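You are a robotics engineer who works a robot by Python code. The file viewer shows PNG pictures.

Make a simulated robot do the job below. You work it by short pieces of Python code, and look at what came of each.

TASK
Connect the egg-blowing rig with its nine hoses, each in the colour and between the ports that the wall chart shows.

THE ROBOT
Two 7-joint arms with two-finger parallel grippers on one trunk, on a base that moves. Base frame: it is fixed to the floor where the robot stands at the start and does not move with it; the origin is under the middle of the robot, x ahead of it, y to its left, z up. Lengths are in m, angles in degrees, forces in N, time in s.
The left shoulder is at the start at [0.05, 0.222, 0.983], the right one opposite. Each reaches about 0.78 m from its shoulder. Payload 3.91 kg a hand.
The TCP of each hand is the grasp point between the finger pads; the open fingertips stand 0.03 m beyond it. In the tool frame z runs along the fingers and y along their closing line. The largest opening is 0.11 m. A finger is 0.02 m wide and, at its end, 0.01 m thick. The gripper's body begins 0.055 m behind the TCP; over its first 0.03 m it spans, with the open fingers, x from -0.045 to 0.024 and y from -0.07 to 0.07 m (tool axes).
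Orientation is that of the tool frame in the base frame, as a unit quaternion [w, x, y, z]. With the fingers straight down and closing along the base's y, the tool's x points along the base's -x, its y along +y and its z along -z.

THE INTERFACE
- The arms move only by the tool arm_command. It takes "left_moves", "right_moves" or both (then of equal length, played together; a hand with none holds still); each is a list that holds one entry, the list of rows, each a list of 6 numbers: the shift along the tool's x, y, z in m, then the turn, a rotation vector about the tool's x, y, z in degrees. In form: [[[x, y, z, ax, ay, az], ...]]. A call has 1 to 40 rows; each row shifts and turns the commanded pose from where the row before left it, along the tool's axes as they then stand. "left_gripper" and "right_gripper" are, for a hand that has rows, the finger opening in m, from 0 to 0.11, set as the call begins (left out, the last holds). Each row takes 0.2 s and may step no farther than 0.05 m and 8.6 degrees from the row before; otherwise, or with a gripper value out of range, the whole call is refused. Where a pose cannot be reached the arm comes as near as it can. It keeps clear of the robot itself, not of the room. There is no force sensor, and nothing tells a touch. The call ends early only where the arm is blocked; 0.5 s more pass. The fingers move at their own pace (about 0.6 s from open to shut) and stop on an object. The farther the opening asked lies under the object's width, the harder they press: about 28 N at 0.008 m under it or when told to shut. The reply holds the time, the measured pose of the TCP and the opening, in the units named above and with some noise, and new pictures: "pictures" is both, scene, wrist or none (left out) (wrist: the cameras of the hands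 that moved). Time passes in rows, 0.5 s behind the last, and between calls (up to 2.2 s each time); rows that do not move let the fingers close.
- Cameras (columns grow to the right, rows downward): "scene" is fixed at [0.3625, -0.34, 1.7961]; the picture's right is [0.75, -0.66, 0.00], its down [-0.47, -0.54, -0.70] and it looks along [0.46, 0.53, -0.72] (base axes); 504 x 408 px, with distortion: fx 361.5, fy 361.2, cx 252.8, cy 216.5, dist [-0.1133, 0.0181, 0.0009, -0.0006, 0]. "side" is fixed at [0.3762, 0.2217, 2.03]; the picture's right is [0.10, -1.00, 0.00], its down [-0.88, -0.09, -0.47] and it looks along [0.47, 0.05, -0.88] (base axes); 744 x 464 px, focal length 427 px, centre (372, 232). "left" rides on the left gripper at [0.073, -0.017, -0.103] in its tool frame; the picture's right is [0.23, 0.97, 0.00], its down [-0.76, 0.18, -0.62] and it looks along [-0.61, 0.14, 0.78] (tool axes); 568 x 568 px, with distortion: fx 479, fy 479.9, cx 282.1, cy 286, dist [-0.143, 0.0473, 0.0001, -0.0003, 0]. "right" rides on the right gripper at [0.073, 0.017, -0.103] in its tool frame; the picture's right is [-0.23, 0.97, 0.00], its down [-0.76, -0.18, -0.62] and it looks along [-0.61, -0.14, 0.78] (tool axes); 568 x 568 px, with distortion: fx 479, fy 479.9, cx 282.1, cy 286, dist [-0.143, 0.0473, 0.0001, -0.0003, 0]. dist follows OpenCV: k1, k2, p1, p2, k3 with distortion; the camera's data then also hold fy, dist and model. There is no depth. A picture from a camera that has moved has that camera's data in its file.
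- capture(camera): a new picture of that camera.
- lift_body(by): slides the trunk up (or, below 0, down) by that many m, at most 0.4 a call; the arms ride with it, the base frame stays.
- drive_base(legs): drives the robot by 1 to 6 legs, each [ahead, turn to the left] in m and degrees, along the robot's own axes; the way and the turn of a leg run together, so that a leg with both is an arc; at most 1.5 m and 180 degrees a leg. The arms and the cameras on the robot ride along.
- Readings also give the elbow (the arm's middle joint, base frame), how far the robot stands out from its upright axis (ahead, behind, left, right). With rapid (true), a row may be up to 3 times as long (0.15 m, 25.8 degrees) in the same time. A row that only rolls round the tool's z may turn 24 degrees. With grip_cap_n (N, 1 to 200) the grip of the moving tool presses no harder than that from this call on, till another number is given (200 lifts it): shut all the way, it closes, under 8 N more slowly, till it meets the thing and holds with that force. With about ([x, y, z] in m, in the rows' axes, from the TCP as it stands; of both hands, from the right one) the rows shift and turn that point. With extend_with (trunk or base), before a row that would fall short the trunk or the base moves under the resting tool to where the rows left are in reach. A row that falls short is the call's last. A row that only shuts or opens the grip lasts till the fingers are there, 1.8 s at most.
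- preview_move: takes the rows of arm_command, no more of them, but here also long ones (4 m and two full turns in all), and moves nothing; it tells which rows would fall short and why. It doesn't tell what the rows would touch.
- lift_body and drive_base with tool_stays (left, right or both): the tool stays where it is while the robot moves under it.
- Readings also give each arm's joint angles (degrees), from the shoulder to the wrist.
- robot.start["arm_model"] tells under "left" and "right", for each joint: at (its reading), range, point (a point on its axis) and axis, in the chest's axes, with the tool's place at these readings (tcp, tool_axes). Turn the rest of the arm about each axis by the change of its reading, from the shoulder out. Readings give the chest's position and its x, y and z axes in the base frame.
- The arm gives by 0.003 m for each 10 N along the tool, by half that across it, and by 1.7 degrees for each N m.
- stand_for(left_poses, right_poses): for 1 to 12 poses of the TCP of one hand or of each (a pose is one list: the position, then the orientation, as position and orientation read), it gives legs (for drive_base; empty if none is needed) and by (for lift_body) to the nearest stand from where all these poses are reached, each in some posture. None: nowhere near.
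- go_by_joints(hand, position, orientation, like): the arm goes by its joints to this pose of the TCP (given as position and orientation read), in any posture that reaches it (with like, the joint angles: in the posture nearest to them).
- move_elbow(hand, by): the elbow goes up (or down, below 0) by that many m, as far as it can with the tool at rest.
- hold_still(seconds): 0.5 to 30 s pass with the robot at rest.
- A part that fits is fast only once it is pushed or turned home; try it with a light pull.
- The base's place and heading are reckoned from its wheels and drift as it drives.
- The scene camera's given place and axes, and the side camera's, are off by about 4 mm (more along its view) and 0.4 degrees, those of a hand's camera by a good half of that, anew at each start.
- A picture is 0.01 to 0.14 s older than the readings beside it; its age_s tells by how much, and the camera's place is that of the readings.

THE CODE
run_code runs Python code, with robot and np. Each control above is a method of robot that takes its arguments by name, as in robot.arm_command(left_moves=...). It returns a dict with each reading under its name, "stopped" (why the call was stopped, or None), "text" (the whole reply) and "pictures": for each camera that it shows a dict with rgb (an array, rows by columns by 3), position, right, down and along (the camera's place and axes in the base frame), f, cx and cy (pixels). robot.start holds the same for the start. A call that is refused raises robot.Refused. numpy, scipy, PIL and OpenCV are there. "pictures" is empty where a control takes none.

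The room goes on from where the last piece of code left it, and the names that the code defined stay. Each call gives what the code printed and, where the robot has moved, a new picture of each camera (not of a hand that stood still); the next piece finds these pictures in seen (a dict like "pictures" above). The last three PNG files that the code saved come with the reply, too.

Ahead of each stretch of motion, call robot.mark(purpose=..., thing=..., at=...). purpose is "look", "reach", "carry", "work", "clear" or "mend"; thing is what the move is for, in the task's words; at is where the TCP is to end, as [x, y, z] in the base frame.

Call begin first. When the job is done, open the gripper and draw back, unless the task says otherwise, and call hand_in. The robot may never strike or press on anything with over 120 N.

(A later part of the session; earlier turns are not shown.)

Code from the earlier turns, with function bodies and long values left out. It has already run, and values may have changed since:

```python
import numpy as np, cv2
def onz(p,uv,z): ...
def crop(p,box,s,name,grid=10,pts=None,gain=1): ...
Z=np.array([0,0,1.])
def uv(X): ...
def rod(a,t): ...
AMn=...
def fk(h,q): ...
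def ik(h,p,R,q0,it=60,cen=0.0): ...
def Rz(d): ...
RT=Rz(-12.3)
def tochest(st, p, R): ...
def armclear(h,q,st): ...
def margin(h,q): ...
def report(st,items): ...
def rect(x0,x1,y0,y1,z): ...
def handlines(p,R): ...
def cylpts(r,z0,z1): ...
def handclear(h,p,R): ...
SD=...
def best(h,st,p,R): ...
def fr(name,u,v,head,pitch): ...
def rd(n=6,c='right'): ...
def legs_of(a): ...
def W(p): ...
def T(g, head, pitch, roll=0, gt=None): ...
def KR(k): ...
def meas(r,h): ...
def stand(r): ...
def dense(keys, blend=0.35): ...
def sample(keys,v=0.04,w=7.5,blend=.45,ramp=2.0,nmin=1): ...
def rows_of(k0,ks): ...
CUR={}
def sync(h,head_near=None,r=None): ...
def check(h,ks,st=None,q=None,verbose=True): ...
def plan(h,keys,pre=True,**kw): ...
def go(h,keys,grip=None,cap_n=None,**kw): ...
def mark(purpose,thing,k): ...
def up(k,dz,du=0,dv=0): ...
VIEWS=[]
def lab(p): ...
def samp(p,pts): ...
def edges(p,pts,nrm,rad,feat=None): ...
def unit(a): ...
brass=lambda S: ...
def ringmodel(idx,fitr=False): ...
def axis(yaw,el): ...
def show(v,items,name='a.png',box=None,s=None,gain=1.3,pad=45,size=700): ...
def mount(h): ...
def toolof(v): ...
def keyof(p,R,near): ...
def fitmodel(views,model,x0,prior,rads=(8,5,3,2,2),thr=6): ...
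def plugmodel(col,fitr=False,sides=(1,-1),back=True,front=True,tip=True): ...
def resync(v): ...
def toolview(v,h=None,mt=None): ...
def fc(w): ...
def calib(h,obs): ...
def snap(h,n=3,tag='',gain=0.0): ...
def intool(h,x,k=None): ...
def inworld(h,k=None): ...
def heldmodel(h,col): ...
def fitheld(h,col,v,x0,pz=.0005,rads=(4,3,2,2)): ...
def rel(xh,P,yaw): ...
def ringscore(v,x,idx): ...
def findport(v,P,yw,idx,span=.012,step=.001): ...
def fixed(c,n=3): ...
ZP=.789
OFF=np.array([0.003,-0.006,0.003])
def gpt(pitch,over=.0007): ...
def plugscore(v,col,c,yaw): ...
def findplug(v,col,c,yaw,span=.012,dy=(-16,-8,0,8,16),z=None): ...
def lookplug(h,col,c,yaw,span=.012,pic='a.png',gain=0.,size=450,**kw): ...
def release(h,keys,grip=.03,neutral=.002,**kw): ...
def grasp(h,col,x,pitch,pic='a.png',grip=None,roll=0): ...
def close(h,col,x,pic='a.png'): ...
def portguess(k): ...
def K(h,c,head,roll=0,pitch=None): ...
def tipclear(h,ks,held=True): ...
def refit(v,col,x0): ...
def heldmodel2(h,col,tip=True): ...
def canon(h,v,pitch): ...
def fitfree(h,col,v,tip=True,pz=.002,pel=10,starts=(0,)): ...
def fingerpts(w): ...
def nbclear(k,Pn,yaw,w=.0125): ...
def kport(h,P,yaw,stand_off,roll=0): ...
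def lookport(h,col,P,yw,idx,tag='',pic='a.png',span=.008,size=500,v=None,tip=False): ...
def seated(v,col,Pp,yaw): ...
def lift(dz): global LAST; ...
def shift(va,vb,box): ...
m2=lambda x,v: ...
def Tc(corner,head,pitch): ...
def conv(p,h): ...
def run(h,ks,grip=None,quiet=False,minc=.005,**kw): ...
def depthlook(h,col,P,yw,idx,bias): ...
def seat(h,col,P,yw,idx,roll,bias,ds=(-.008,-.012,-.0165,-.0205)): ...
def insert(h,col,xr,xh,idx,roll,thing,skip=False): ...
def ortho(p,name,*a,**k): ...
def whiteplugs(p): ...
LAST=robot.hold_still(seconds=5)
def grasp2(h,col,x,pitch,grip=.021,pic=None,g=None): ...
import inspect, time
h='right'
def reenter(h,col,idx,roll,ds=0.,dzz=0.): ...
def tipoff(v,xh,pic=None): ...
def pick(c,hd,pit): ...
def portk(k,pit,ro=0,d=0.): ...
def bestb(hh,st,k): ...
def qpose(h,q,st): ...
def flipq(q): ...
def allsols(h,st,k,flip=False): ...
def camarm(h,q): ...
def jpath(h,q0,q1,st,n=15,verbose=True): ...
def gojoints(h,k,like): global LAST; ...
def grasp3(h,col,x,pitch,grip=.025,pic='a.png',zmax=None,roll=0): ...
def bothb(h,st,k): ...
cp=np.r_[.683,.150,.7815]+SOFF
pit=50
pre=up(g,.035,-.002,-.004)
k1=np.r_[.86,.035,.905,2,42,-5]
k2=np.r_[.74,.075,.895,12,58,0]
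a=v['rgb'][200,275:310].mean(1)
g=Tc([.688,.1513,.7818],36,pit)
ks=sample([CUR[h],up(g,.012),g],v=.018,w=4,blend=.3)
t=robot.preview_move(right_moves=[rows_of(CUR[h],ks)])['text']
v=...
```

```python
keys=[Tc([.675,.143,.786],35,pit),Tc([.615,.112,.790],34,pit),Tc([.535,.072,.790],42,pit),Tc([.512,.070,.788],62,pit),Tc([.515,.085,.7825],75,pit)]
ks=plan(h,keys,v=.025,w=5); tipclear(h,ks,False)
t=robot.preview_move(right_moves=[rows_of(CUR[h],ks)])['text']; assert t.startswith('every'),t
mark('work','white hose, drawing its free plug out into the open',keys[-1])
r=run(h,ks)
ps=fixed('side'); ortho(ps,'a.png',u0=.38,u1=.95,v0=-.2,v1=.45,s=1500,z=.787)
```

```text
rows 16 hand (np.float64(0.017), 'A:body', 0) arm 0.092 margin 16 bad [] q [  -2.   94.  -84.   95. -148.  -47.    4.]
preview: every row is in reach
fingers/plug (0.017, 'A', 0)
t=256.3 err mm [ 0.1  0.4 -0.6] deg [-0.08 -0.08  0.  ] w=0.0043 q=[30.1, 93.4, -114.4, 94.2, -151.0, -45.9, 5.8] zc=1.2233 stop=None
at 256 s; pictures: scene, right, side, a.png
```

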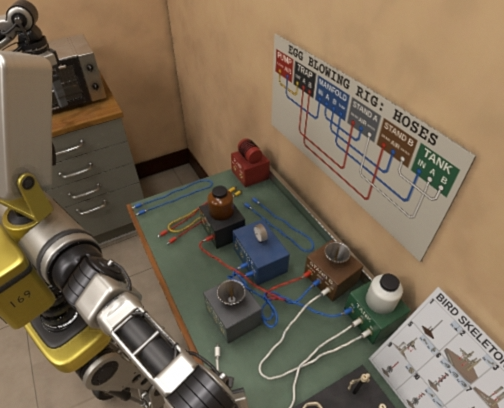

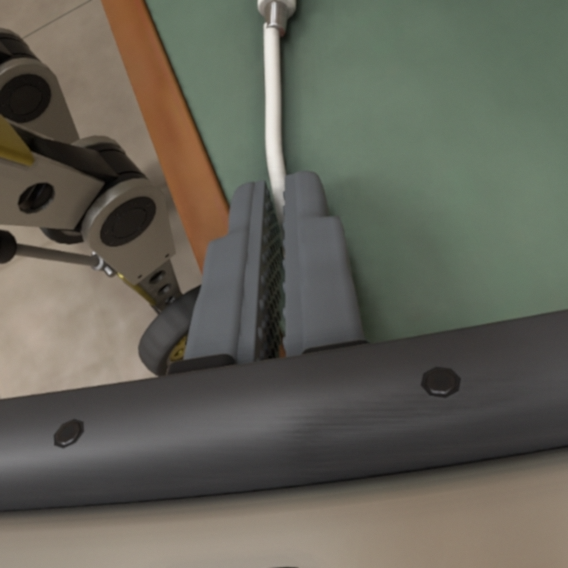

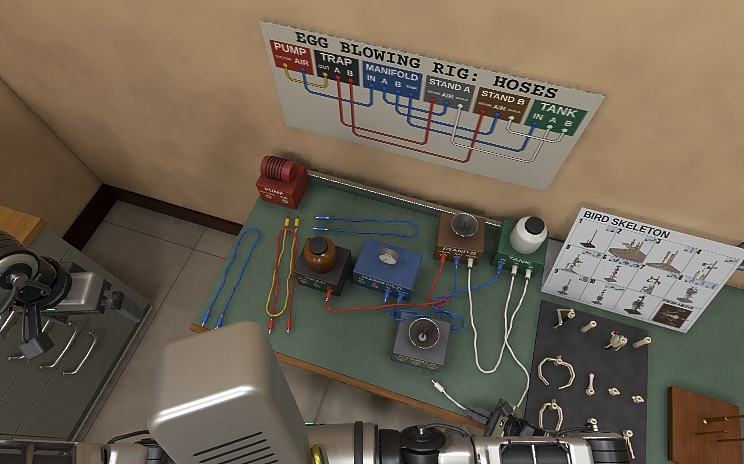

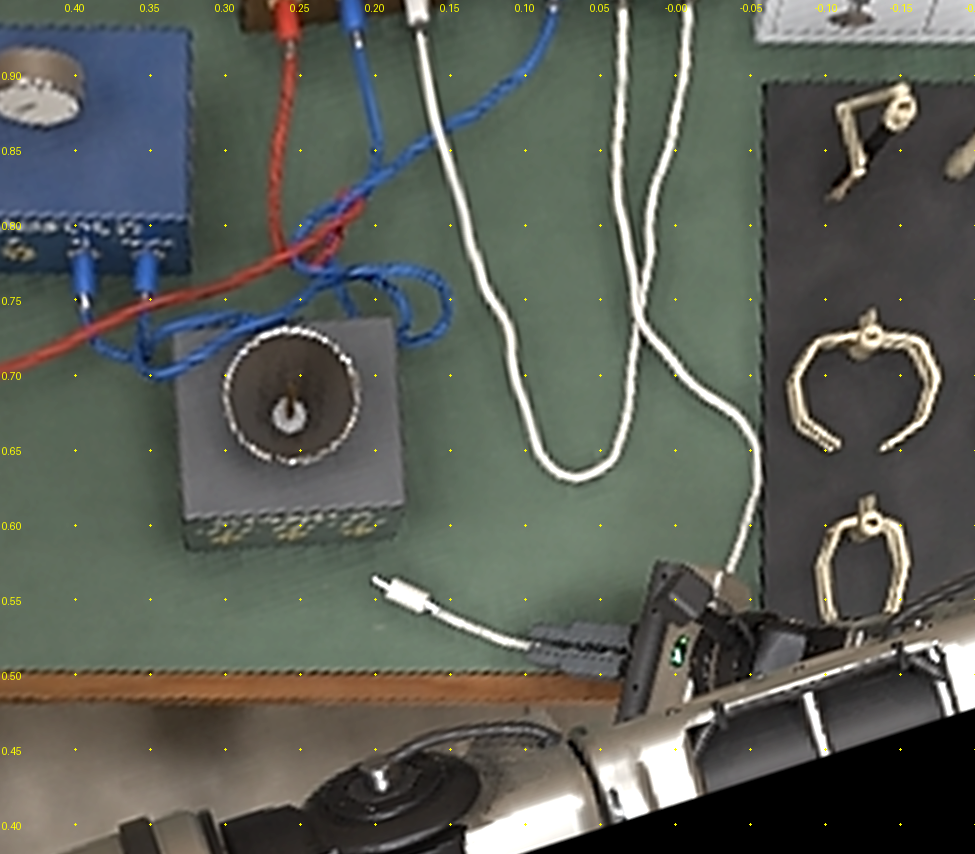

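```python
r=run(h,[CUR[h]],grip=.011)
ps=fixed('side'); ortho(ps,'a.png',u0=.42,u1=.75,v0=-.12,v1=.45,s=1800,z=.787)
```

```text
t=256.9 err mm [ 0.2  0.6 -0.6] deg [-0.08 -0.02 -0.14] w=0.0114 q=[30.1, 93.4, -114.4, 94.2, -150.9, -45.9, 5.8] zc=1.2233 stop=None
at 257 s; pictures: scene, right, side, a.png
```

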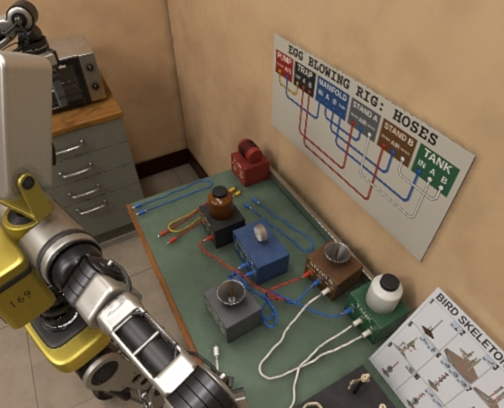

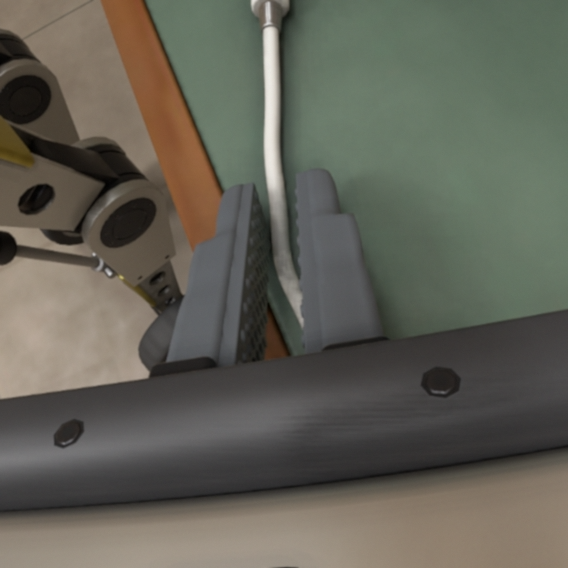

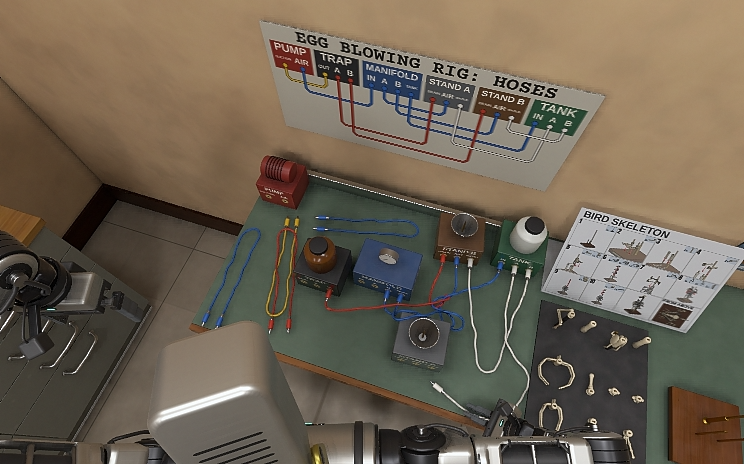

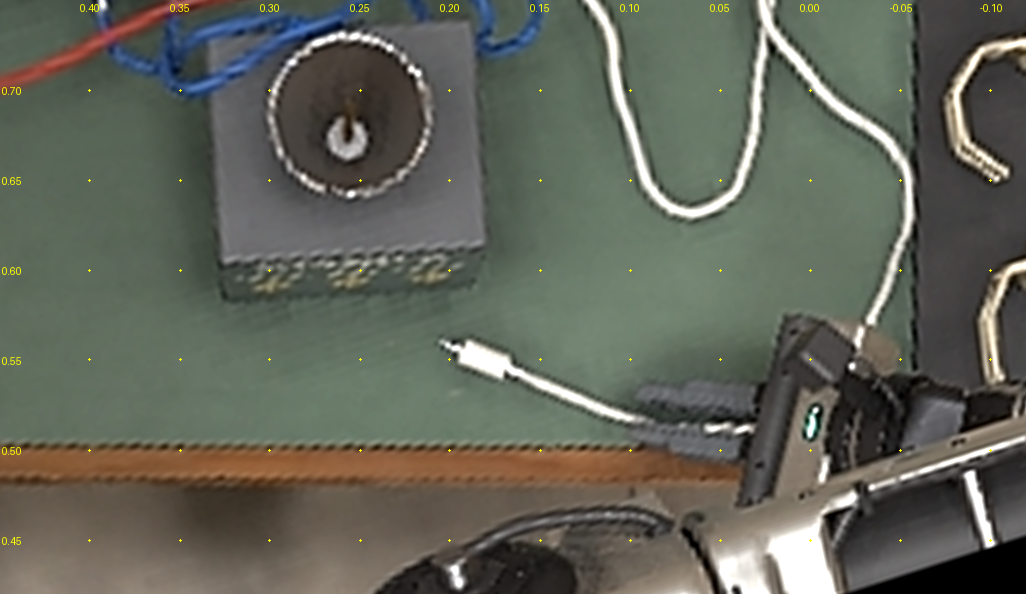

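```python
v=snap(h); print(onz(v,np.array([270,22.]),.787))
c=np.array([.548,.179,ZP]); pit=38; g=T(c,67,pit); pre=up(g,.025)
k1=CUR[h].copy(); k1[:3]+=axis(75,0)*.025+Z*.018; k1[4]=47
ks=plan(h,[CUR[h],k1,pre],v=.025,w=5); tipclear(h,ks,False)
t=robot.preview_move(right_moves=[rows_of(CUR[h],list(ks)+[g])])['text']; assert t.startswith('every'),t
mark('reach','free plug of the second white hose',g)
r=run(h,ks,grip=.026)
x=lookplug(h,'w',c,67,gain=.7)
```

```text
[0.5411 0.1594 0.787 ]
code15:21: RuntimeWarning: invalid value encountered in divide
  A,B=K[i]+a*d/la,K[i]+b*d/lb
numpy/linalg/_linalg.py:2431: RuntimeWarning: invalid value encountered in det
  r = _umath_linalg.det(a, signature=signature)
Traceback (most recent call last):
  File "code141", line 5, in <module>
    ks=plan(h,[CUR[h],k1,pre],v=.025,w=5); tipclear(h,ks,False)
  File "code15", line 52, in plan
    ks=sample([CUR[h]]+list(keys),**kw); check(h,ks)
  File "code15", line 25, in sample
    D=dense(keys,blend); Rs=Rot.from_matrix([KR(k) for k in D])
                            ~~~~~~~~~~~~~~~^^^^^^^^^^^^^^^^^^^^
numpy.linalg.LinAlgError: SVD did not converge
at 257 s; pictures: none, as the robot has not moved
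```

```python
c=np.array([.550,.181,ZP]); g=T(c,67,pit); pre=up(g,.025)
ks=plan(h,[k1,pre],v=.025,w=5); tipclear(h,ks,False)
t=robot.preview_move(right_moves=[rows_of(CUR[h],list(ks)+[g])])['text']; assert t.startswith('every'),t
mark('reach','free plug of the second white hose',g)
r=run(h,ks,grip=.026)
x=lookplug(h,'w',c,67,gain=.7)
```

```text
rows 7 hand (np.float64(0.036), 'table:body', 0) arm 0.102 margin 12 bad [] q [  18.   97.  -88.  121. -117.   -8.  -17.]
preview: every row is in reach
fingers/plug (0.018, 'A', 6)
t=258.6 err mm [-0.6 -0.4 -1.4] deg [-0.15  0.05  0.05] w=0.0266 q=[44.8, 97.7, -112.5, 121.0, -136.5, -4.7, 0.7] zc=1.2233 stop=None
plug [ 0.5459  0.1802  0.7889 30.7168] r 6.80 (0.11, 10, 52) above corner -16.4 err [-0.8 -0.1 -1.   0.  -0.1 -0. ]
at 259 s; pictures: scene, right, side, a.png
```

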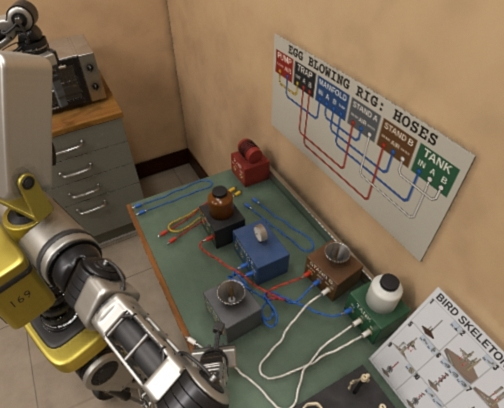

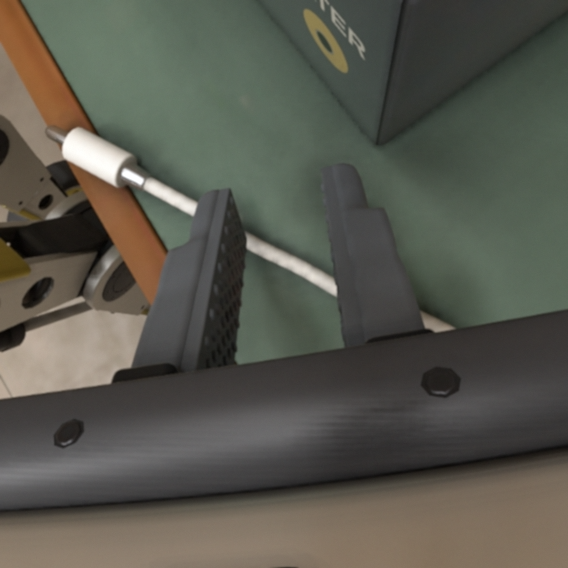

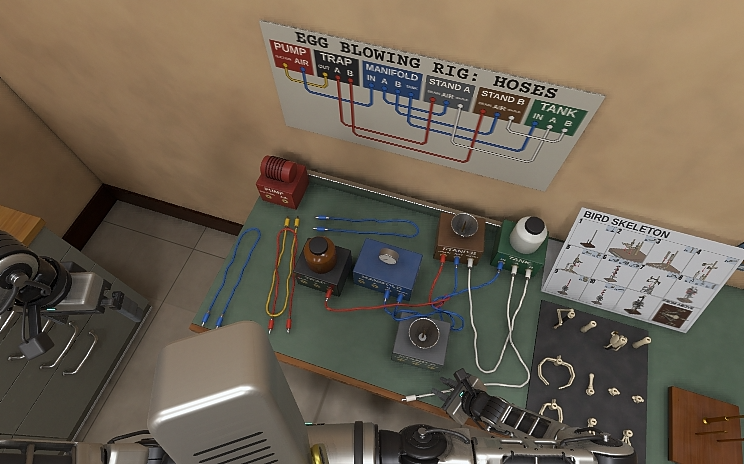

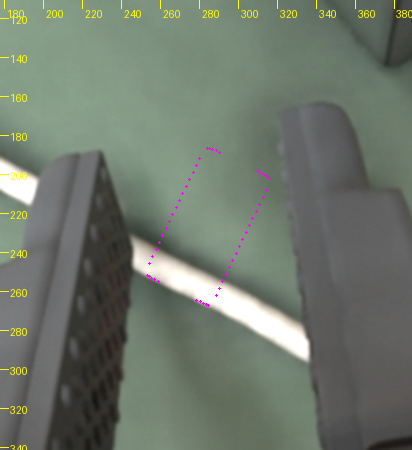

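```python
v=snap(h); c=onz(v,np.array([100,158.]),ZP); c2=onz(v,np.array([250,243.]),.785); print(c,c2,np.degrees(np.arctan2(*(c-c2)[1::-1])))
x=lookplug(h,'w',c,120,span=.006)
ps=fixed('side'); ortho(ps,'b.png',u0=.42,u1=.75,v0=-.12,v1=.45,s=1800,z=.787)
for pit_ in (30,38,46):
    g=T(x[:3],x[3],pit_); print(pit_,handclear(h,g[:3]-OFF,KR(g)),bothb(h,stand(LAST),g))
```

```text
[0.5011 0.2438 0.789 ] [0.5318 0.1831 0.785 ] 116.85619844660617
plug [  0.5012   0.2439   0.7897 118.1915] r 6.86 (0.07, 48, 52) above corner -15.6 err [-0.2 -0.  -0.3  0.  -0.  -0. ]
30 (np.float64(0.0020314060491364097), 'A:body') [(array([ 25.,  83., -80., 120., -92.,  35., -76.]), 24), (array([ 35.,  83., -91., 120.,  88., -34., 104.]), 24)]
38 (np.float64(-0.0025424938464876923), 'A:body') [(array([ 21.,  82., -77., 114., -71.,  35., -98.]), 30), (array([ 32.,  83., -89., 114., 111., -34.,  81.]), 30)]
46 (np.float64(-0.0027029930505835034), 'A:body') [(array([  13.,   81.,  -69.,  108.,  -54.,   40., -115.]), 36), (array([-16.,  76., -35., 108., 116., -47.,  71.]), 36)]
at 259 s; pictures: a.png, b.png
```

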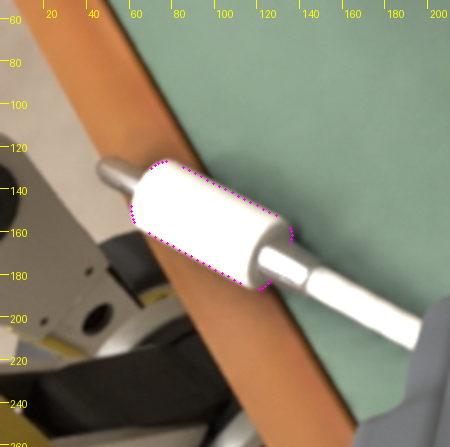

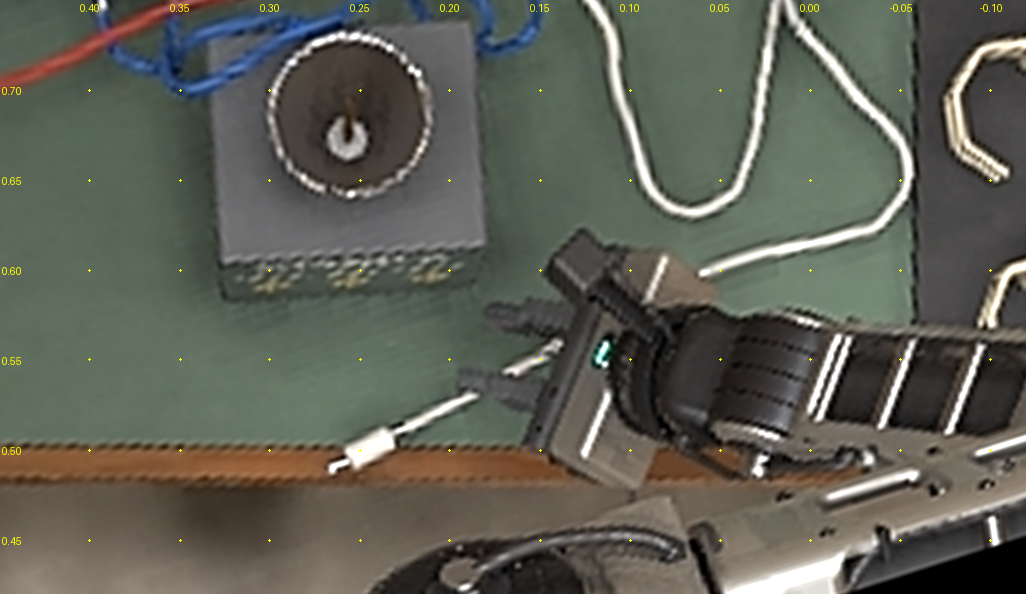

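```python
for pit_ in (28,32,36):
    print(pit_,[(hd_,round(float(handclear(h,T(x[:3],hd_,pit_)[:3]-OFF,KR(T(x[:3],hd_,pit_)))[0]),3)) for hd_ in (100,104,108,112)], handclear(h,portk('A_water',pit_,0,-.002)[:3]-OFF,KR(portk('A_water',pit_))))
for s in [(.14,.42,-20),(.10,.42,-20),(.14,.42,-35),(.10,.45,-35),(.16,.42,-45),(.20,.42,-45),(.23,.41,-50)]:
  for z in (1.22,1.12):
    print(s,z,[(ro_,(lambda b:(round(float(b[0])),None if b[1] is None else np.round(b[1][4])))(bestb(h,s+(z,),portk('A_water',32,ro_,.02)))) for ro_ in (-20,-10,0,10,20)])
```

```text
28 [(100, 0.022), (104, 0.017), (108, 0.013), (112, 0.009)] (np.float64(0.029715622250359404), 'A:body')
32 [(100, 0.022), (104, 0.017), (108, 0.011), (112, 0.007)] (np.float64(0.03341200744753154), 'A:body')
36 [(100, 0.023), (104, 0.017), (108, 0.012), (112, 0.005)] (np.float64(0.03696176399534173), 'A:body')
(0.14, 0.42, -20) 1.22 [(-20, (14, np.float64(-150.0))), (-10, (13, np.float64(-151.0))), (0, (15, np.float64(-149.0))), (10, (20, np.float64(-144.0))), (20, (30, np.float64(-134.0)))]
(0.14, 0.42, -20) 1.12 [(-20, (26, np.float64(-138.0))), (-10, (26, np.float64(-138.0))), (0, (28, np.float64(-135.0))), (10, (29, np.float64(-134.0))), (20, (31, np.float64(-126.0)))]
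(0.1, 0.42, -20) 1.22 [(-20, (17, np.float64(-147.0))), (-10, (18, np.float64(-146.0))), (0, (20, np.float64(-144.0))), (10, (27, np.float64(-137.0))), (20, (38, np.float64(-126.0)))]
(0.1, 0.42, -20) 1.12 [(-20, (29, np.float64(-135.0))), (-10, (30, np.float64(-134.0))), (0, (33, np.float64(-131.0))), (10, (39, np.float64(-125.0))), (20, (41, np.float64(-123.0)))]
(0.14, 0.42, -35) 1.22 [(-20, (17, np.float64(-147.0))), (-10, (19, np.float64(-145.0))), (0, (23, np.float64(-141.0))), (10, (31, np.float64(-133.0))), (20, (43, np.float64(-119.0)))]
(0.14, 0.42, -35) 1.12 [(-20, (27, np.float64(-135.0))), (-10, (31, np.float64(-133.0))), (0, (35, np.float64(-129.0))), (10, (42, np.float64(-122.0))), (20, (46, np.float64(-112.0)))]
(0.1, 0.45, -35) 1.22 [(-20, (20, np.float64(-144.0))), (-10, (25, np.float64(-139.0))), (0, (32, np.float64(-132.0))), (10, (37, np.float64(-120.0))), (20, (39, np.float64(-115.0)))]
(0.1, 0.45, -35) 1.12 [(-20, (27, np.float64(-133.0))), (-10, (33, np.float64(-129.0))), (0, (37, np.float64(-123.0))), (10, (41, np.float64(-122.0))), (20, (44, np.float64(-100.0)))]
(0.16, 0.42, -45) 1.22 [(-20, (16, np.float64(-148.0))), (-10, (20, np.float64(-144.0))), (0, (26, np.float64(-138.0))), (10, (32, np.float64(-129.0))), (20, (34, np.float64(-121.0)))]
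(0.16, 0.42, -45) 1.12 [(-20, (21, np.float64(-141.0))), (-10, (26, np.float64(-136.0))), (0, (31, np.float64(-132.0))), (10, (34, np.float64(-126.0))), (20, (37, np.float64(-107.0)))]
(0.2, 0.42, -45) 1.22 [(-20, (13, np.float64(-151.0))), (-10, (15, np.float64(-149.0))), (0, (20, np.float64(-144.0))), (10, (29, np.float64(-135.0))), (20, (40, np.float64(-121.0)))]
(0.2, 0.42, -45) 1.12 [(-20, (23, np.float64(-141.0))), (-10, (29, np.float64(-135.0))), (0, (33, np.float64(-131.0))), (10, (38, np.float64(-124.0))), (20, (40, np.float64(-121.0)))]
(0.23, 0.41, -50) 1.22 [(-20, (11, np.float64(-153.0))), (-10, (13, np.float64(-151.0))), (0, (18, np.float64(-146.0))), (10, (27, np.float64(-137.0))), (20, (39, np.float64(-123.0)))]
(0.23, 0.41, -50) 1.12 [(-20, (21, np.float64(-142.0))), (-10, (26, np.float64(-137.0))), (0, (32, np.float64(-132.0))), (10, (35, np.float64(-126.0))), (20, (37, np.float64(-122.0)))]
at 259 s; pictures: none, as the robot has not moved
```

```python
pit=33; g=T(x[:3],107,pit); pre=up(g,.025)
k1=np.r_[.525,.175,.84,80,29,0]
ks=plan(h,[k1,pre],v=.025,w=4.5); tipclear(h,ks,False)
q=None;Q=[]
for k in ks: q=check(h,[k],None,q,verbose=False); Q.append(np.round(q[[2,4,5,6]]).astype(int).tolist())
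print(Q)
t=robot.preview_move(right_moves=[rows_of(CUR[h],list(ks)+[g])])['text']; assert t.startswith('every'),t
mark('reach','free plug of the second white hose',g)
r=run(h,ks)
x=lookplug(h,'w',x[:3],118,gain=.7)
```

```text
rows 12 hand (np.float64(0.015), 'A:body', 10) arm 0.088 margin 1 bad [10, 11] q [ -65.  117.   -7.  125. -151.   -5.    4.]
preview: every row is in reach
fingers/plug (0.02, 'A', 0)
[[-103, -134, -5, -1], [-88, -135, -3, -1], [-69, -133, -1, -4], [-56, -128, 1, -10], [-45, -122, 2, -17], [-34, -117, 2, -24], [-24, -114, 0, -28], [-17, -113, -3, -29], [-13, -114, -5, -29], [-10, -115, -7, -28], [-7, -137, -5, -9], [-7, -151, -5, 4]]
t=261.6 err mm [ 0.8 -1.2  0.2] deg [-0.12  0.06  0.14] w=0.0266 q=[-66.4, 116.9, -5.2, 124.9, -156.8, -4.5, 10.5] zc=1.2231 stop=None
plug [  0.5003   0.2422   0.7913 118.3087] r 6.75 (0.05, 52, 52) above corner -16.1 err [ 1.  -0.6  1.1  0.1 -0.1  0.2]
at 262 s; pictures: scene, right, side, a.png
```

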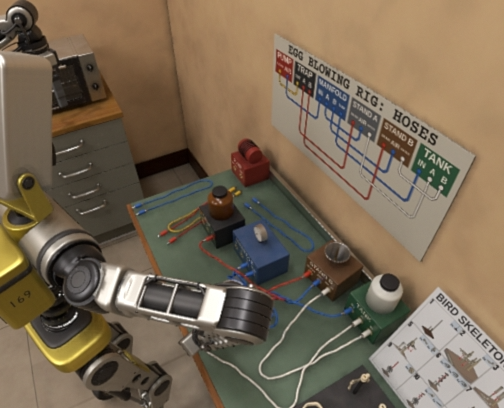

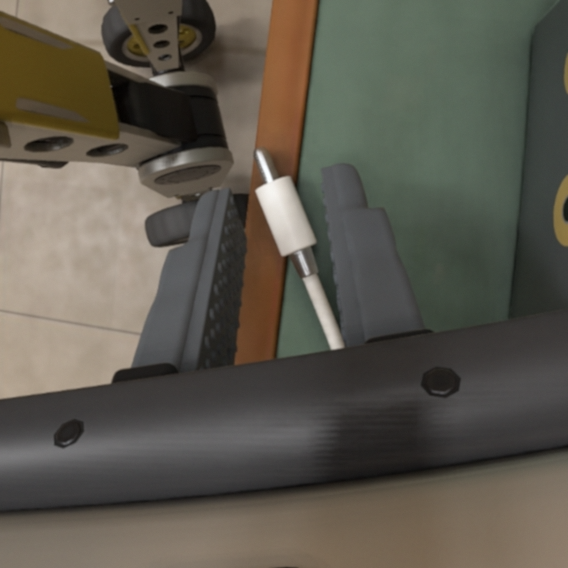

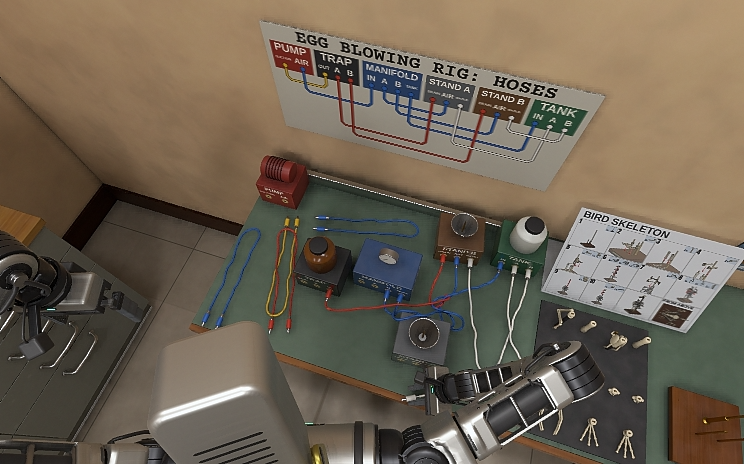

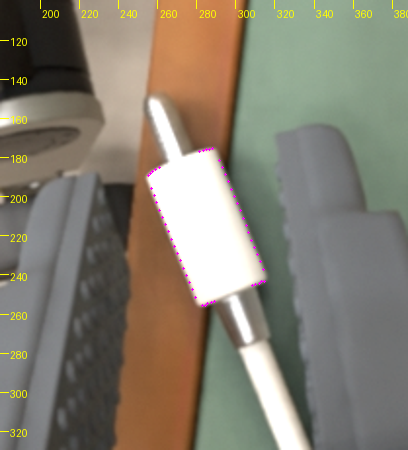

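```python
print(uv(np.array(LAST['right_elbow'])) if 'right_elbow' in LAST else [k for k in LAST if 'elbow' in k])
xx=np.array(x); xx[2]=.7897
g=T(xx[:3],108,pit); print(handclear(h,g[:3]-OFF,KR(g)))
ks=sample([CUR[h],up(g,.010),g],v=.015,w=4,blend=.3); check(h,ks)
t=robot.preview_move(right_moves=[rows_of(CUR[h],ks)])['text']; print(t); assert t.startswith('every')
r=run(h,ks)
x=lookplug(h,'w',xx[:3],x[3],span=.004,dy=(0,),z=xx[2])
```

```text
[0.5596 0.0084 1.2572]
(np.float64(0.012623044597409643), 'A:body')
rows 4 hand (np.float64(0.013), 'A:body', 2) arm 0.088 margin 1 bad [0, 1, 2, 3] q [ -65.  114.   -8.  124. -163.   -5.   13.]
right hand would fall short: row 1, 2, 3, 4 (row 1: joint 1, 5 at its end (1 is at the shoulder); short by 0.004 m and 0.0 degrees; another posture of the arm reaches the last pose; with extend_with the robot looks for a place from which the rows are in reach)
Traceback (most recent call last):
  File "code146", line 6, in <module>
    t=robot.preview_move(right_moves=[rows_of(CUR[h],ks)])['text']; print(t); assert t.startswith('every')
                                                                                     ~~~~~~~~~~~~^^^^^^^^^
AssertionError
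at 262 s; pictures: scene, side
```

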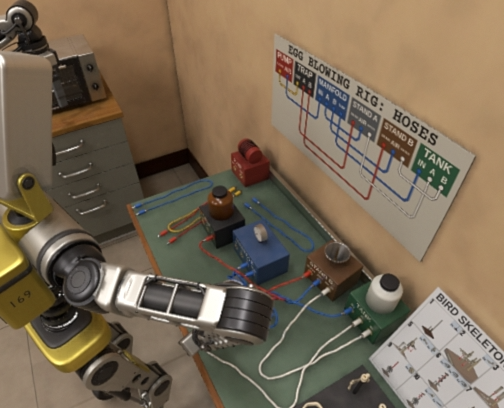

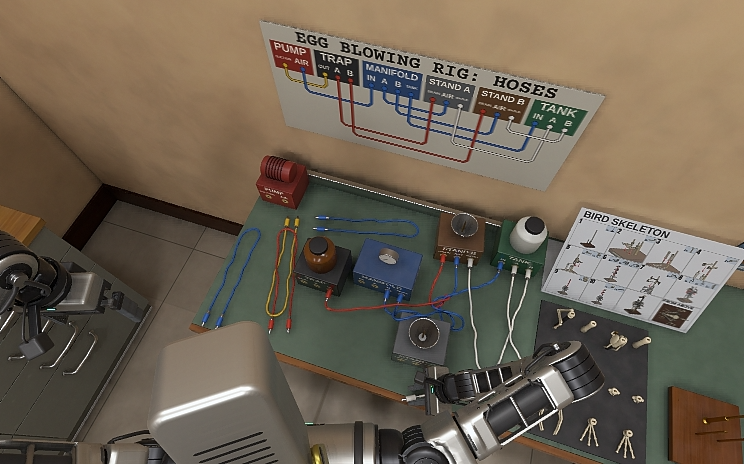

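```python
st=stand(LAST); q0=np.array(LAST['right_joint angles'],float); B=Rz(st[2])
P_,R_,pts,axs=fk(h,q0); ax6=B@axs[5]; print('j6 axis',ax6)
for ang in (8,12,16):
    R2=rod(ax6,np.radians(ang))@KR(CUR[h]); k=keyof(CUR[h][:3],R2,CUR[h]); ks=sample([CUR[h],k],w=4); q=q0
    for kk in ks: q=check(h,[kk],None,q,verbose=False)
    print(ang,np.round(k,3),np.round(q),handclear(h,k[:3]-OFF,KR(k)))
    print(robot.preview_move(right_moves=[rows_of(CUR[h],ks)])['text'])
for s in allsols(h,st,CUR[h]): print(s, B@fk(h,s[0])[2][3]+[st[0],st[1],st[3]])
```

```text
j6 axis [-0.8945 -0.4366 -0.096 ]
8 [  0.506   0.229   0.838 106.406  25.099  -1.173] [ -65.  108.   -0.  130. -126.   14.  -23.] (np.float64(0.018323443302974064), 'A:body')
every row is in reach
12 [  0.506   0.229   0.838 106.126  21.174  -1.848] [ -65.  109.    1.  132. -138.   19.  -10.] (np.float64(0.019596890321608353), 'A:body')
every row is in reach
16 [  0.506   0.229   0.838 105.892  17.25   -2.541] [ -65.  112.    0.  134. -147.   23.    1.] (np.float64(0.021260957367393342), 'A:body')
every row is in reach
(array([ 23.,  89., -80., 125., -87.,  27., -72.]), 19, np.float64(0.088)) [ 0.4597 -0.0577  1.2015]
(array([ 35.,  89., -92., 125., -87.,  26., -72.]), 19, np.float64(0.088)) [ 0.4606 -0.0574  1.202 ]
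(array([  45.,   89., -101.,  125.,  -87.,   26.,  -72.]), 19, np.float64(0.088)) [ 0.4616 -0.0571  1.2028]
(array([-13.,  89., -43., 125., -88.,  27., -72.]), 19, np.float64(0.088)) [ 0.457  -0.0588  1.2015]
at 262 s; pictures: scene, side
```

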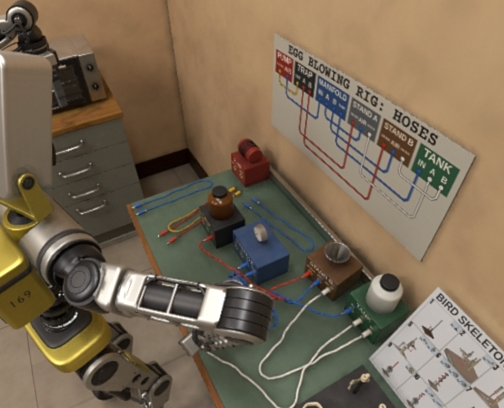

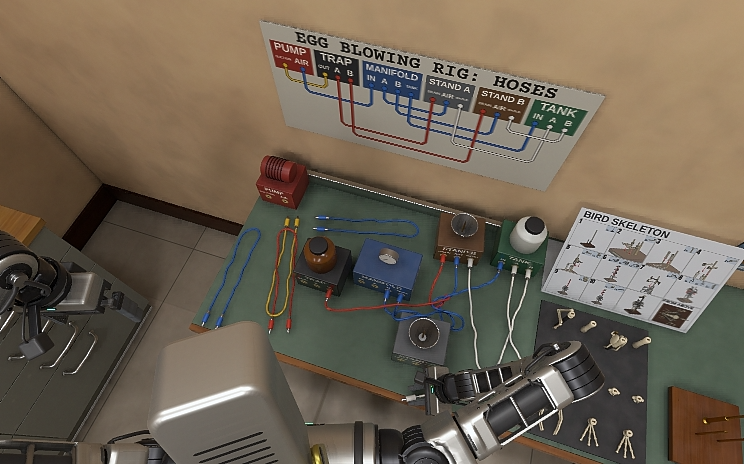

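```python
robot.mark(purpose='mend',thing='arm posture for the free white plug',at=[float(a) for a in RT@CUR[h][:3]])
k=CUR[h].copy(); k[3:]=[106.4,25,0]; k[2]+=.002
r=run(h,sample([CUR[h],k],w=4))
if r['right_joint angles'][5]>5:
    LAST=robot.move_elbow(hand=h,by=-.06); print(LAST['right_joint angles'],LAST['stopped'],uv(np.array(LAST['right_elbow'])),meas(LAST,h)[0]-CUR[h][:3])
pit=35; g=T(xx[:3],108,pit); ks=sample([CUR[h],up(g,.012),g],v=.015,w=4,blend=.3); check(h,ks)
t=robot.preview_move(right_moves=[rows_of(CUR[h],ks)])['text']; print(t)
```

```text
t=262.8 err mm [-0.7 -0.6 -1. ] deg [ 0.09  0.07 -0.19] w=0.0266 q=[-66.0, 117.3, -2.8, 129.7, -149.6, 8.3, 6.0] zc=1.2242 stop=None
[-66.5, 104.3, 4.2, 129.6, -116.3, 18.7, -33.9] None [ 0.5157 -0.0274  1.2368] [-0.0004  0.0004 -0.0008]
rows 6 hand (np.float64(0.013), 'A:body', 3) arm 0.085 margin 1 bad [1, 2, 3, 4, 5] q [-65.  99.   0. 122. -63.  15. -94.]
right hand would fall short: row 3, 4, 5, 6 (row 3: joint 1 at its end (1 is at the shoulder); short by 0.006 m and 3.0 degrees; another posture of the arm reaches the last pose; with extend_with the robot looks for a place from which the rows are in reach)
at 264 s; pictures: scene, right, side
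```

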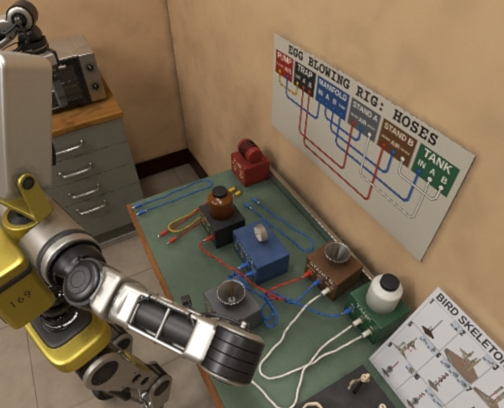

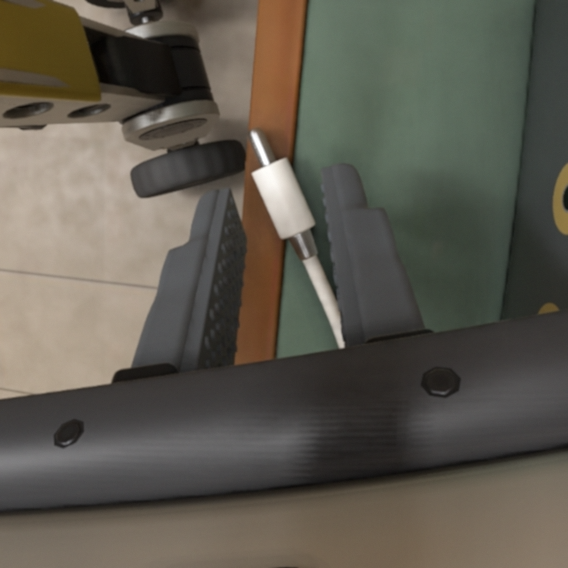

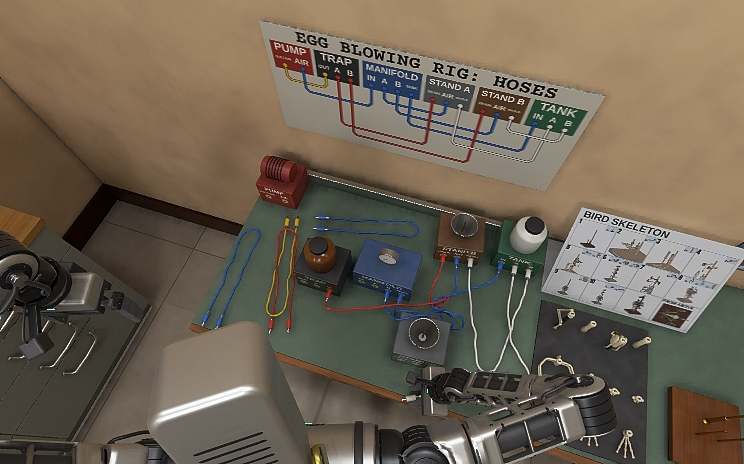

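```python
st=stand(LAST); q0=np.array(LAST['right_joint angles'],float)
kk=up(T(xx[:3],106,31),.03,-.006); pc,Rc_=tochest(st,kk[:3],KR(kk))
for seed in ([-20,85,-38,123,-88,30,-75],[10,85,-68,123,-88,30,-75],[-40,80,-15,123,-88,35,-75]):
    q1,o=ik(h,pc,Rc_,seed,50,0.); print(np.round(q1),o); jpath(h,q0,q1,st,7)
```

```text
[-20.  90. -37. 128. -96.  26. -62.] True
(array([0.505, 0.229, 0.838]), 0.019, 0.022, np.float64(0.087), array([-0.12,  0.41, -0.91]))
(array([0.508, 0.218, 0.839]), 0.017, 0.024, np.float64(0.093), array([-0.11,  0.4 , -0.91]))
(array([0.51 , 0.211, 0.841]), 0.017, 0.025, np.float64(0.098), array([-0.1 ,  0.4 , -0.91]))
(array([0.509, 0.209, 0.841]), 0.018, 0.026, np.float64(0.101), array([-0.1 ,  0.41, -0.91]))
(array([0.506, 0.211, 0.842]), 0.02, 0.026, np.float64(0.102), array([-0.11,  0.43, -0.9 ]))
(array([0.503, 0.218, 0.842]), 0.022, 0.026, np.float64(0.1), array([-0.12,  0.46, -0.88]))
(array([0.498, 0.229, 0.843]), 0.025, 0.027, np.float64(0.096), array([-0.14,  0.5 , -0.86]))
[ 10.  90. -68. 128. -96.  26. -62.] True
(array([0.505, 0.229, 0.838]), 0.019, 0.022, np.float64(0.087), array([-0.12,  0.41, -0.91]))
(array([0.511, 0.211, 0.841]), 0.015, 0.025, np.float64(0.097), array([-0.1 ,  0.39, -0.92]))
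(array([0.513, 0.2  , 0.842]), 0.018, 0.026, np.float64(0.104), array([-0.08,  0.38, -0.92]))
(array([0.511, 0.198, 0.843]), 0.02, 0.027, np.float64(0.108), array([-0.08,  0.4 , -0.91]))
(array([0.508, 0.203, 0.843]), 0.022, 0.027, np.float64(0.108), array([-0.09,  0.42, -0.9 ]))
(array([0.503, 0.214, 0.842]), 0.023, 0.027, np.float64(0.103), array([-0.11,  0.46, -0.88]))
(array([0.498, 0.229, 0.843]), 0.025, 0.027, np.float64(0.096), array([-0.14,  0.5 , -0.86]))
[-45.  91. -13. 128. -96.  25. -62.] True
(array([0.505, 0.229, 0.838]), 0.019, 0.022, np.float64(0.087), array([-0.12,  0.41, -0.91]))
(array([0.506, 0.224, 0.839]), 0.018, 0.023, np.float64(0.09), array([-0.12,  0.41, -0.91]))
(array([0.506, 0.22 , 0.839]), 0.019, 0.024, np.float64(0.093), array([-0.11,  0.41, -0.9 ]))
(array([0.505, 0.219, 0.84 ]), 0.02, 0.024, np.float64(0.095), array([-0.12,  0.43, -0.9 ]))
(array([0.503, 0.22 , 0.841]), 0.021, 0.025, np.float64(0.096), array([-0.12,  0.44, -0.89]))
(array([0.501, 0.223, 0.841]), 0.023, 0.026, np.float64(0.096), array([-0.13,  0.47, -0.87]))
(array([0.498, 0.229, 0.843]), 0.025, 0.027, np.float64(0.096), array([-0.14,  0.5 , -0.86]))
at 264 s; pictures: none, as the robot has not moved
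```

```python
q1,o=ik(h,pc,Rc_,[18,88,-76,128,-96,26,-62],50,0.); o_=jpath(h,q0,q1,st,7,verbose=False); print(np.round(q1),min(a[1] for a in o_))
r=gojoints(h,kk,q1)
mark('reach','free plug of the second white hose',g)
x=lookplug(h,'w',xx[:3],118,gain=.7)
xx=np.array(x); xx[2]=.7897
g=T(xx[:3],108,pit); ks=sample([CUR[h],up(g,.012),g],v=.015,w=4,blend=.3); check(h,ks)
t=robot.preview_move(right_moves=[rows_of(CUR[h],ks)])['text']; print(t); assert t.startswith('every')
r=run(h,ks)
x=lookplug(h,'w',xx[:3],x[3],span=.004,dy=(0,),z=xx[2])
```

```text
[ 18.  90. -76. 128. -96.  26. -62.] 0.015
t 267.2 err [ 0.2 -0.7  0. ] [-0.2  0.1 -0. ] [-6.1, 90.3, -51.4, 128.1, -96.4, 25.8, -61.9] None [0.31, 0.3521, 1.2228]
plug [  0.4995   0.2429   0.7912 118.5067] r 6.78 (0.05, 42, 52) above corner -20.6 err [-0.1 -0.5  0.1 -0.1 -0.1  0.2]
rows 5 hand (np.float64(0.013), 'A:body', 3) arm 0.065 margin 17 bad [] q [ -5.  84. -52. 119. -83.  28. -81.]
every row is in reach
t=268.4 err mm [-0.2  1.1  1.5] deg [-0.22 -0.07 -0.26] w=0.0266 q=[-6.3, 84.1, -51.6, 119.4, -82.9, 27.5, -80.4] zc=1.2228 stop=None
plug [  0.4999   0.2421   0.7884 118.6178] r 6.82 (0.04, 52, 52) above corner 6.7 err [-0.3 -0.1  1.7 -0.2 -0.2  0. ]
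at 268 s; pictures: scene, right, side, a.png
```

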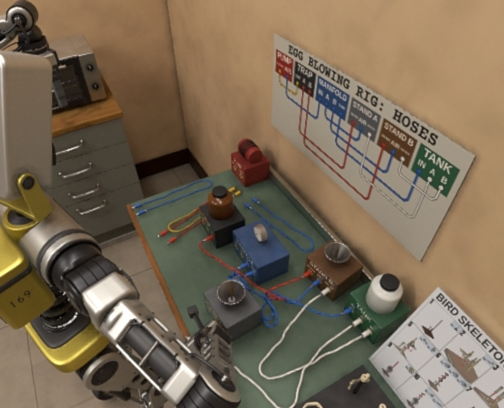

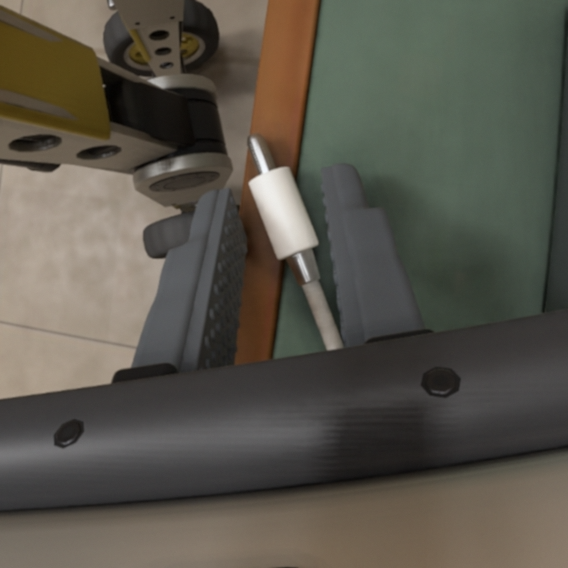

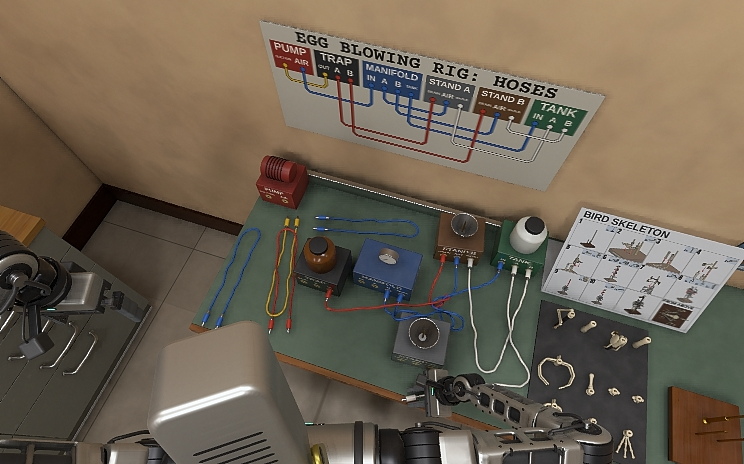

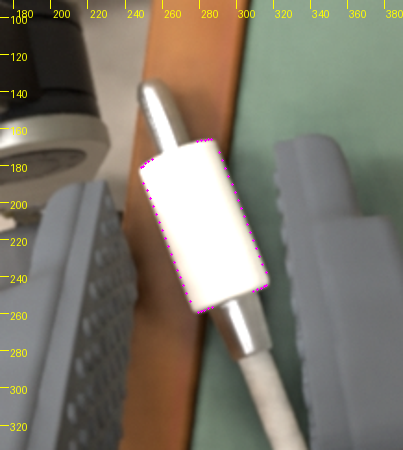

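```python
close(h,'w',x,'a.png')
t0=time.time()
SEEDF={'left':[flipq(s) for s in SD['left']]+[[40,60,-70,100,60,-60,60],[20,80,-60,90,90,-60,100]]}
def bestf(hh,st,k):
    pc,Rc_=tochest(st,k[:3],KR(k)); b=(-9,None)
    if np.linalg.norm(pc-0.19*Rc_[:,2]-AMn[hh]['pt'][1])>0.585: return b
    for s in SEEDF[hh]:
        q,o=ik(hh,pc,Rc_,s,30,0.3)
        if o and q[5]<0 and q[4]>-60 and q[1]>-12:
            m_=margin(hh,q)
            if armclear(hh,q,st)<0.015: m_=min(m_,0)
            if m_>b[0]: b=(m_,q)
    return b
IT={'rL1':pick((.575,.69),188,36),'rL2':pick((.59,.635),197,36),'bL1':pick((.5315,.888),185,36),'bL2':pick((.534,.844),185,36),'T_A':portk('T_A',36),'M_A':portk('M_A',36),'A_d':portk('A_drain',36),'A_a':portk('A_air',36),'T_out':portk('T_out',36),'y2':pick((.92,.756),14,36),'Ps':portk('P_suc',36)}
for s in [(.14,.42,-20,1.12),(.14,.45,-30,1.12),(.18,.45,-30,1.12),(.18,.45,-15,1.12),(.14,.45,-10,1.12),(.2,.45,-40,1.12),(.14,.52,-25,1.12),(.18,.52,-25,1.12)]:
    print(s,'R Aw %d'%bestb('right',s,portk('A_water',35,0,.02))[0])
    print('   F',' '.join('%s %3.0f'%(n,bestf('left',s,k)[0]) for n,k in IT.items()))
    print('   N',' '.join('%s %3.0f'%(n,bestb('left',s,k)[0]) for n,k in IT.items()))
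print(time.time()-t0)
```

```text
t=269.0 err mm [-0.2  1.2  1.6] deg [-0.22 -0.07 -0.26] w=0.0126 q=[-6.3, 84.1, -51.6, 119.4, -82.9, 27.5, -80.5] zc=1.2228 stop=None
held (array([-0.0015,  0.0003,  0.0276]), array([ 0.8186, -0.0246,  0.5739])) (0.2, 32, 32) [ 0.3  0.1  0.1  1.4 -0. ]
(0.14, 0.42, -20, 1.12) R Aw 23
   F rL1  20 rL2   0 bL1  18 bL2  18 T_A  26 M_A  44 A_d  24 A_a  24 T_out  26 y2  31 Ps  -9
   N rL1  22 rL2   0 bL1  -9 bL2   6 T_A  21 M_A  29 A_d  25 A_a  24 T_out  23 y2  40 Ps  -9
(0.14, 0.45, -30, 1.12) R Aw 29
   F rL1  25 rL2   0 bL1  33 bL2  33 T_A  19 M_A  41 A_d  25 A_a  26 T_out  19 y2  45 Ps  -9
   N rL1  27 rL2   0 bL1   1 bL2   9 T_A  18 M_A  27 A_d  23 A_a  24 T_out  19 y2  50 Ps  -9
(0.18, 0.45, -30, 1.12) R Aw 24
   F rL1  30 rL2   0 bL1  41 bL2  41 T_A  11 M_A  34 A_d  23 A_a  24 T_out  11 y2  53 Ps   2
   N rL1  30 rL2   0 bL1   3 bL2  11 T_A  11 M_A  25 A_d  20 A_a  22 T_out  11 y2  41 Ps  46
(0.18, 0.45, -15, 1.12) R Aw 14
   F rL1  23 rL2   0 bL1  19 bL2  19 T_A  22 M_A  39 A_d  19 A_a  13 T_out  21 y2  46 Ps   7
   N rL1  25 rL2   0 bL1   7 bL2  15 T_A  19 M_A  29 A_d  19 A_a  14 T_out  19 y2  45 Ps  22
(0.14, 0.45, -10, 1.12) R Aw 18
   F rL1  19 rL2   0 bL1  15 bL2  16 T_A  35 M_A  43 A_d  17 A_a  -9 T_out  34 y2  -9 Ps  -9
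   N rL1  20 rL2   0 bL1   4 bL2  12 T_A  24 M_A  34 A_d  18 A_a  10 T_out  25 y2  -9 Ps  -9
(0.2, 0.45, -40, 1.12) R Aw 27
   F rL1  34 rL2   0 bL1  32 bL2  31 T_A   2 M_A  21 A_d  21 A_a  22 T_out   3 y2  52 Ps  11
   N rL1  32 rL2   0 bL1  -9 bL2   6 T_A   2 M_A  21 A_d  15 A_a  18 T_out   3 y2  38 Ps  49
(0.14, 0.52, -25, 1.12) R Aw 32
   F rL1  25 rL2   0 bL1  24 bL2  23 T_A  26 M_A  41 A_d  21 A_a  15 T_out  23 y2  52 Ps   8
   N rL1  28 rL2   0 bL1  15 bL2  22 T_A  21 M_A  32 A_d  21 A_a  13 T_out  20 y2  44 Ps  32
(0.18, 0.52, -25, 1.12) R Aw 25
   F rL1  28 rL2   0 bL1  33 bL2  31 T_A  18 M_A  36 A_d  18 A_a  13 T_out  15 y2  58 Ps  20
   N rL1  32 rL2   0 bL1  18 bL2  25 T_A  18 M_A  31 A_d  18 A_a  11 T_out  15 y2  37 Ps  55
7.669369459152222
at 269 s; pictures: scene, right, side, a.png
```

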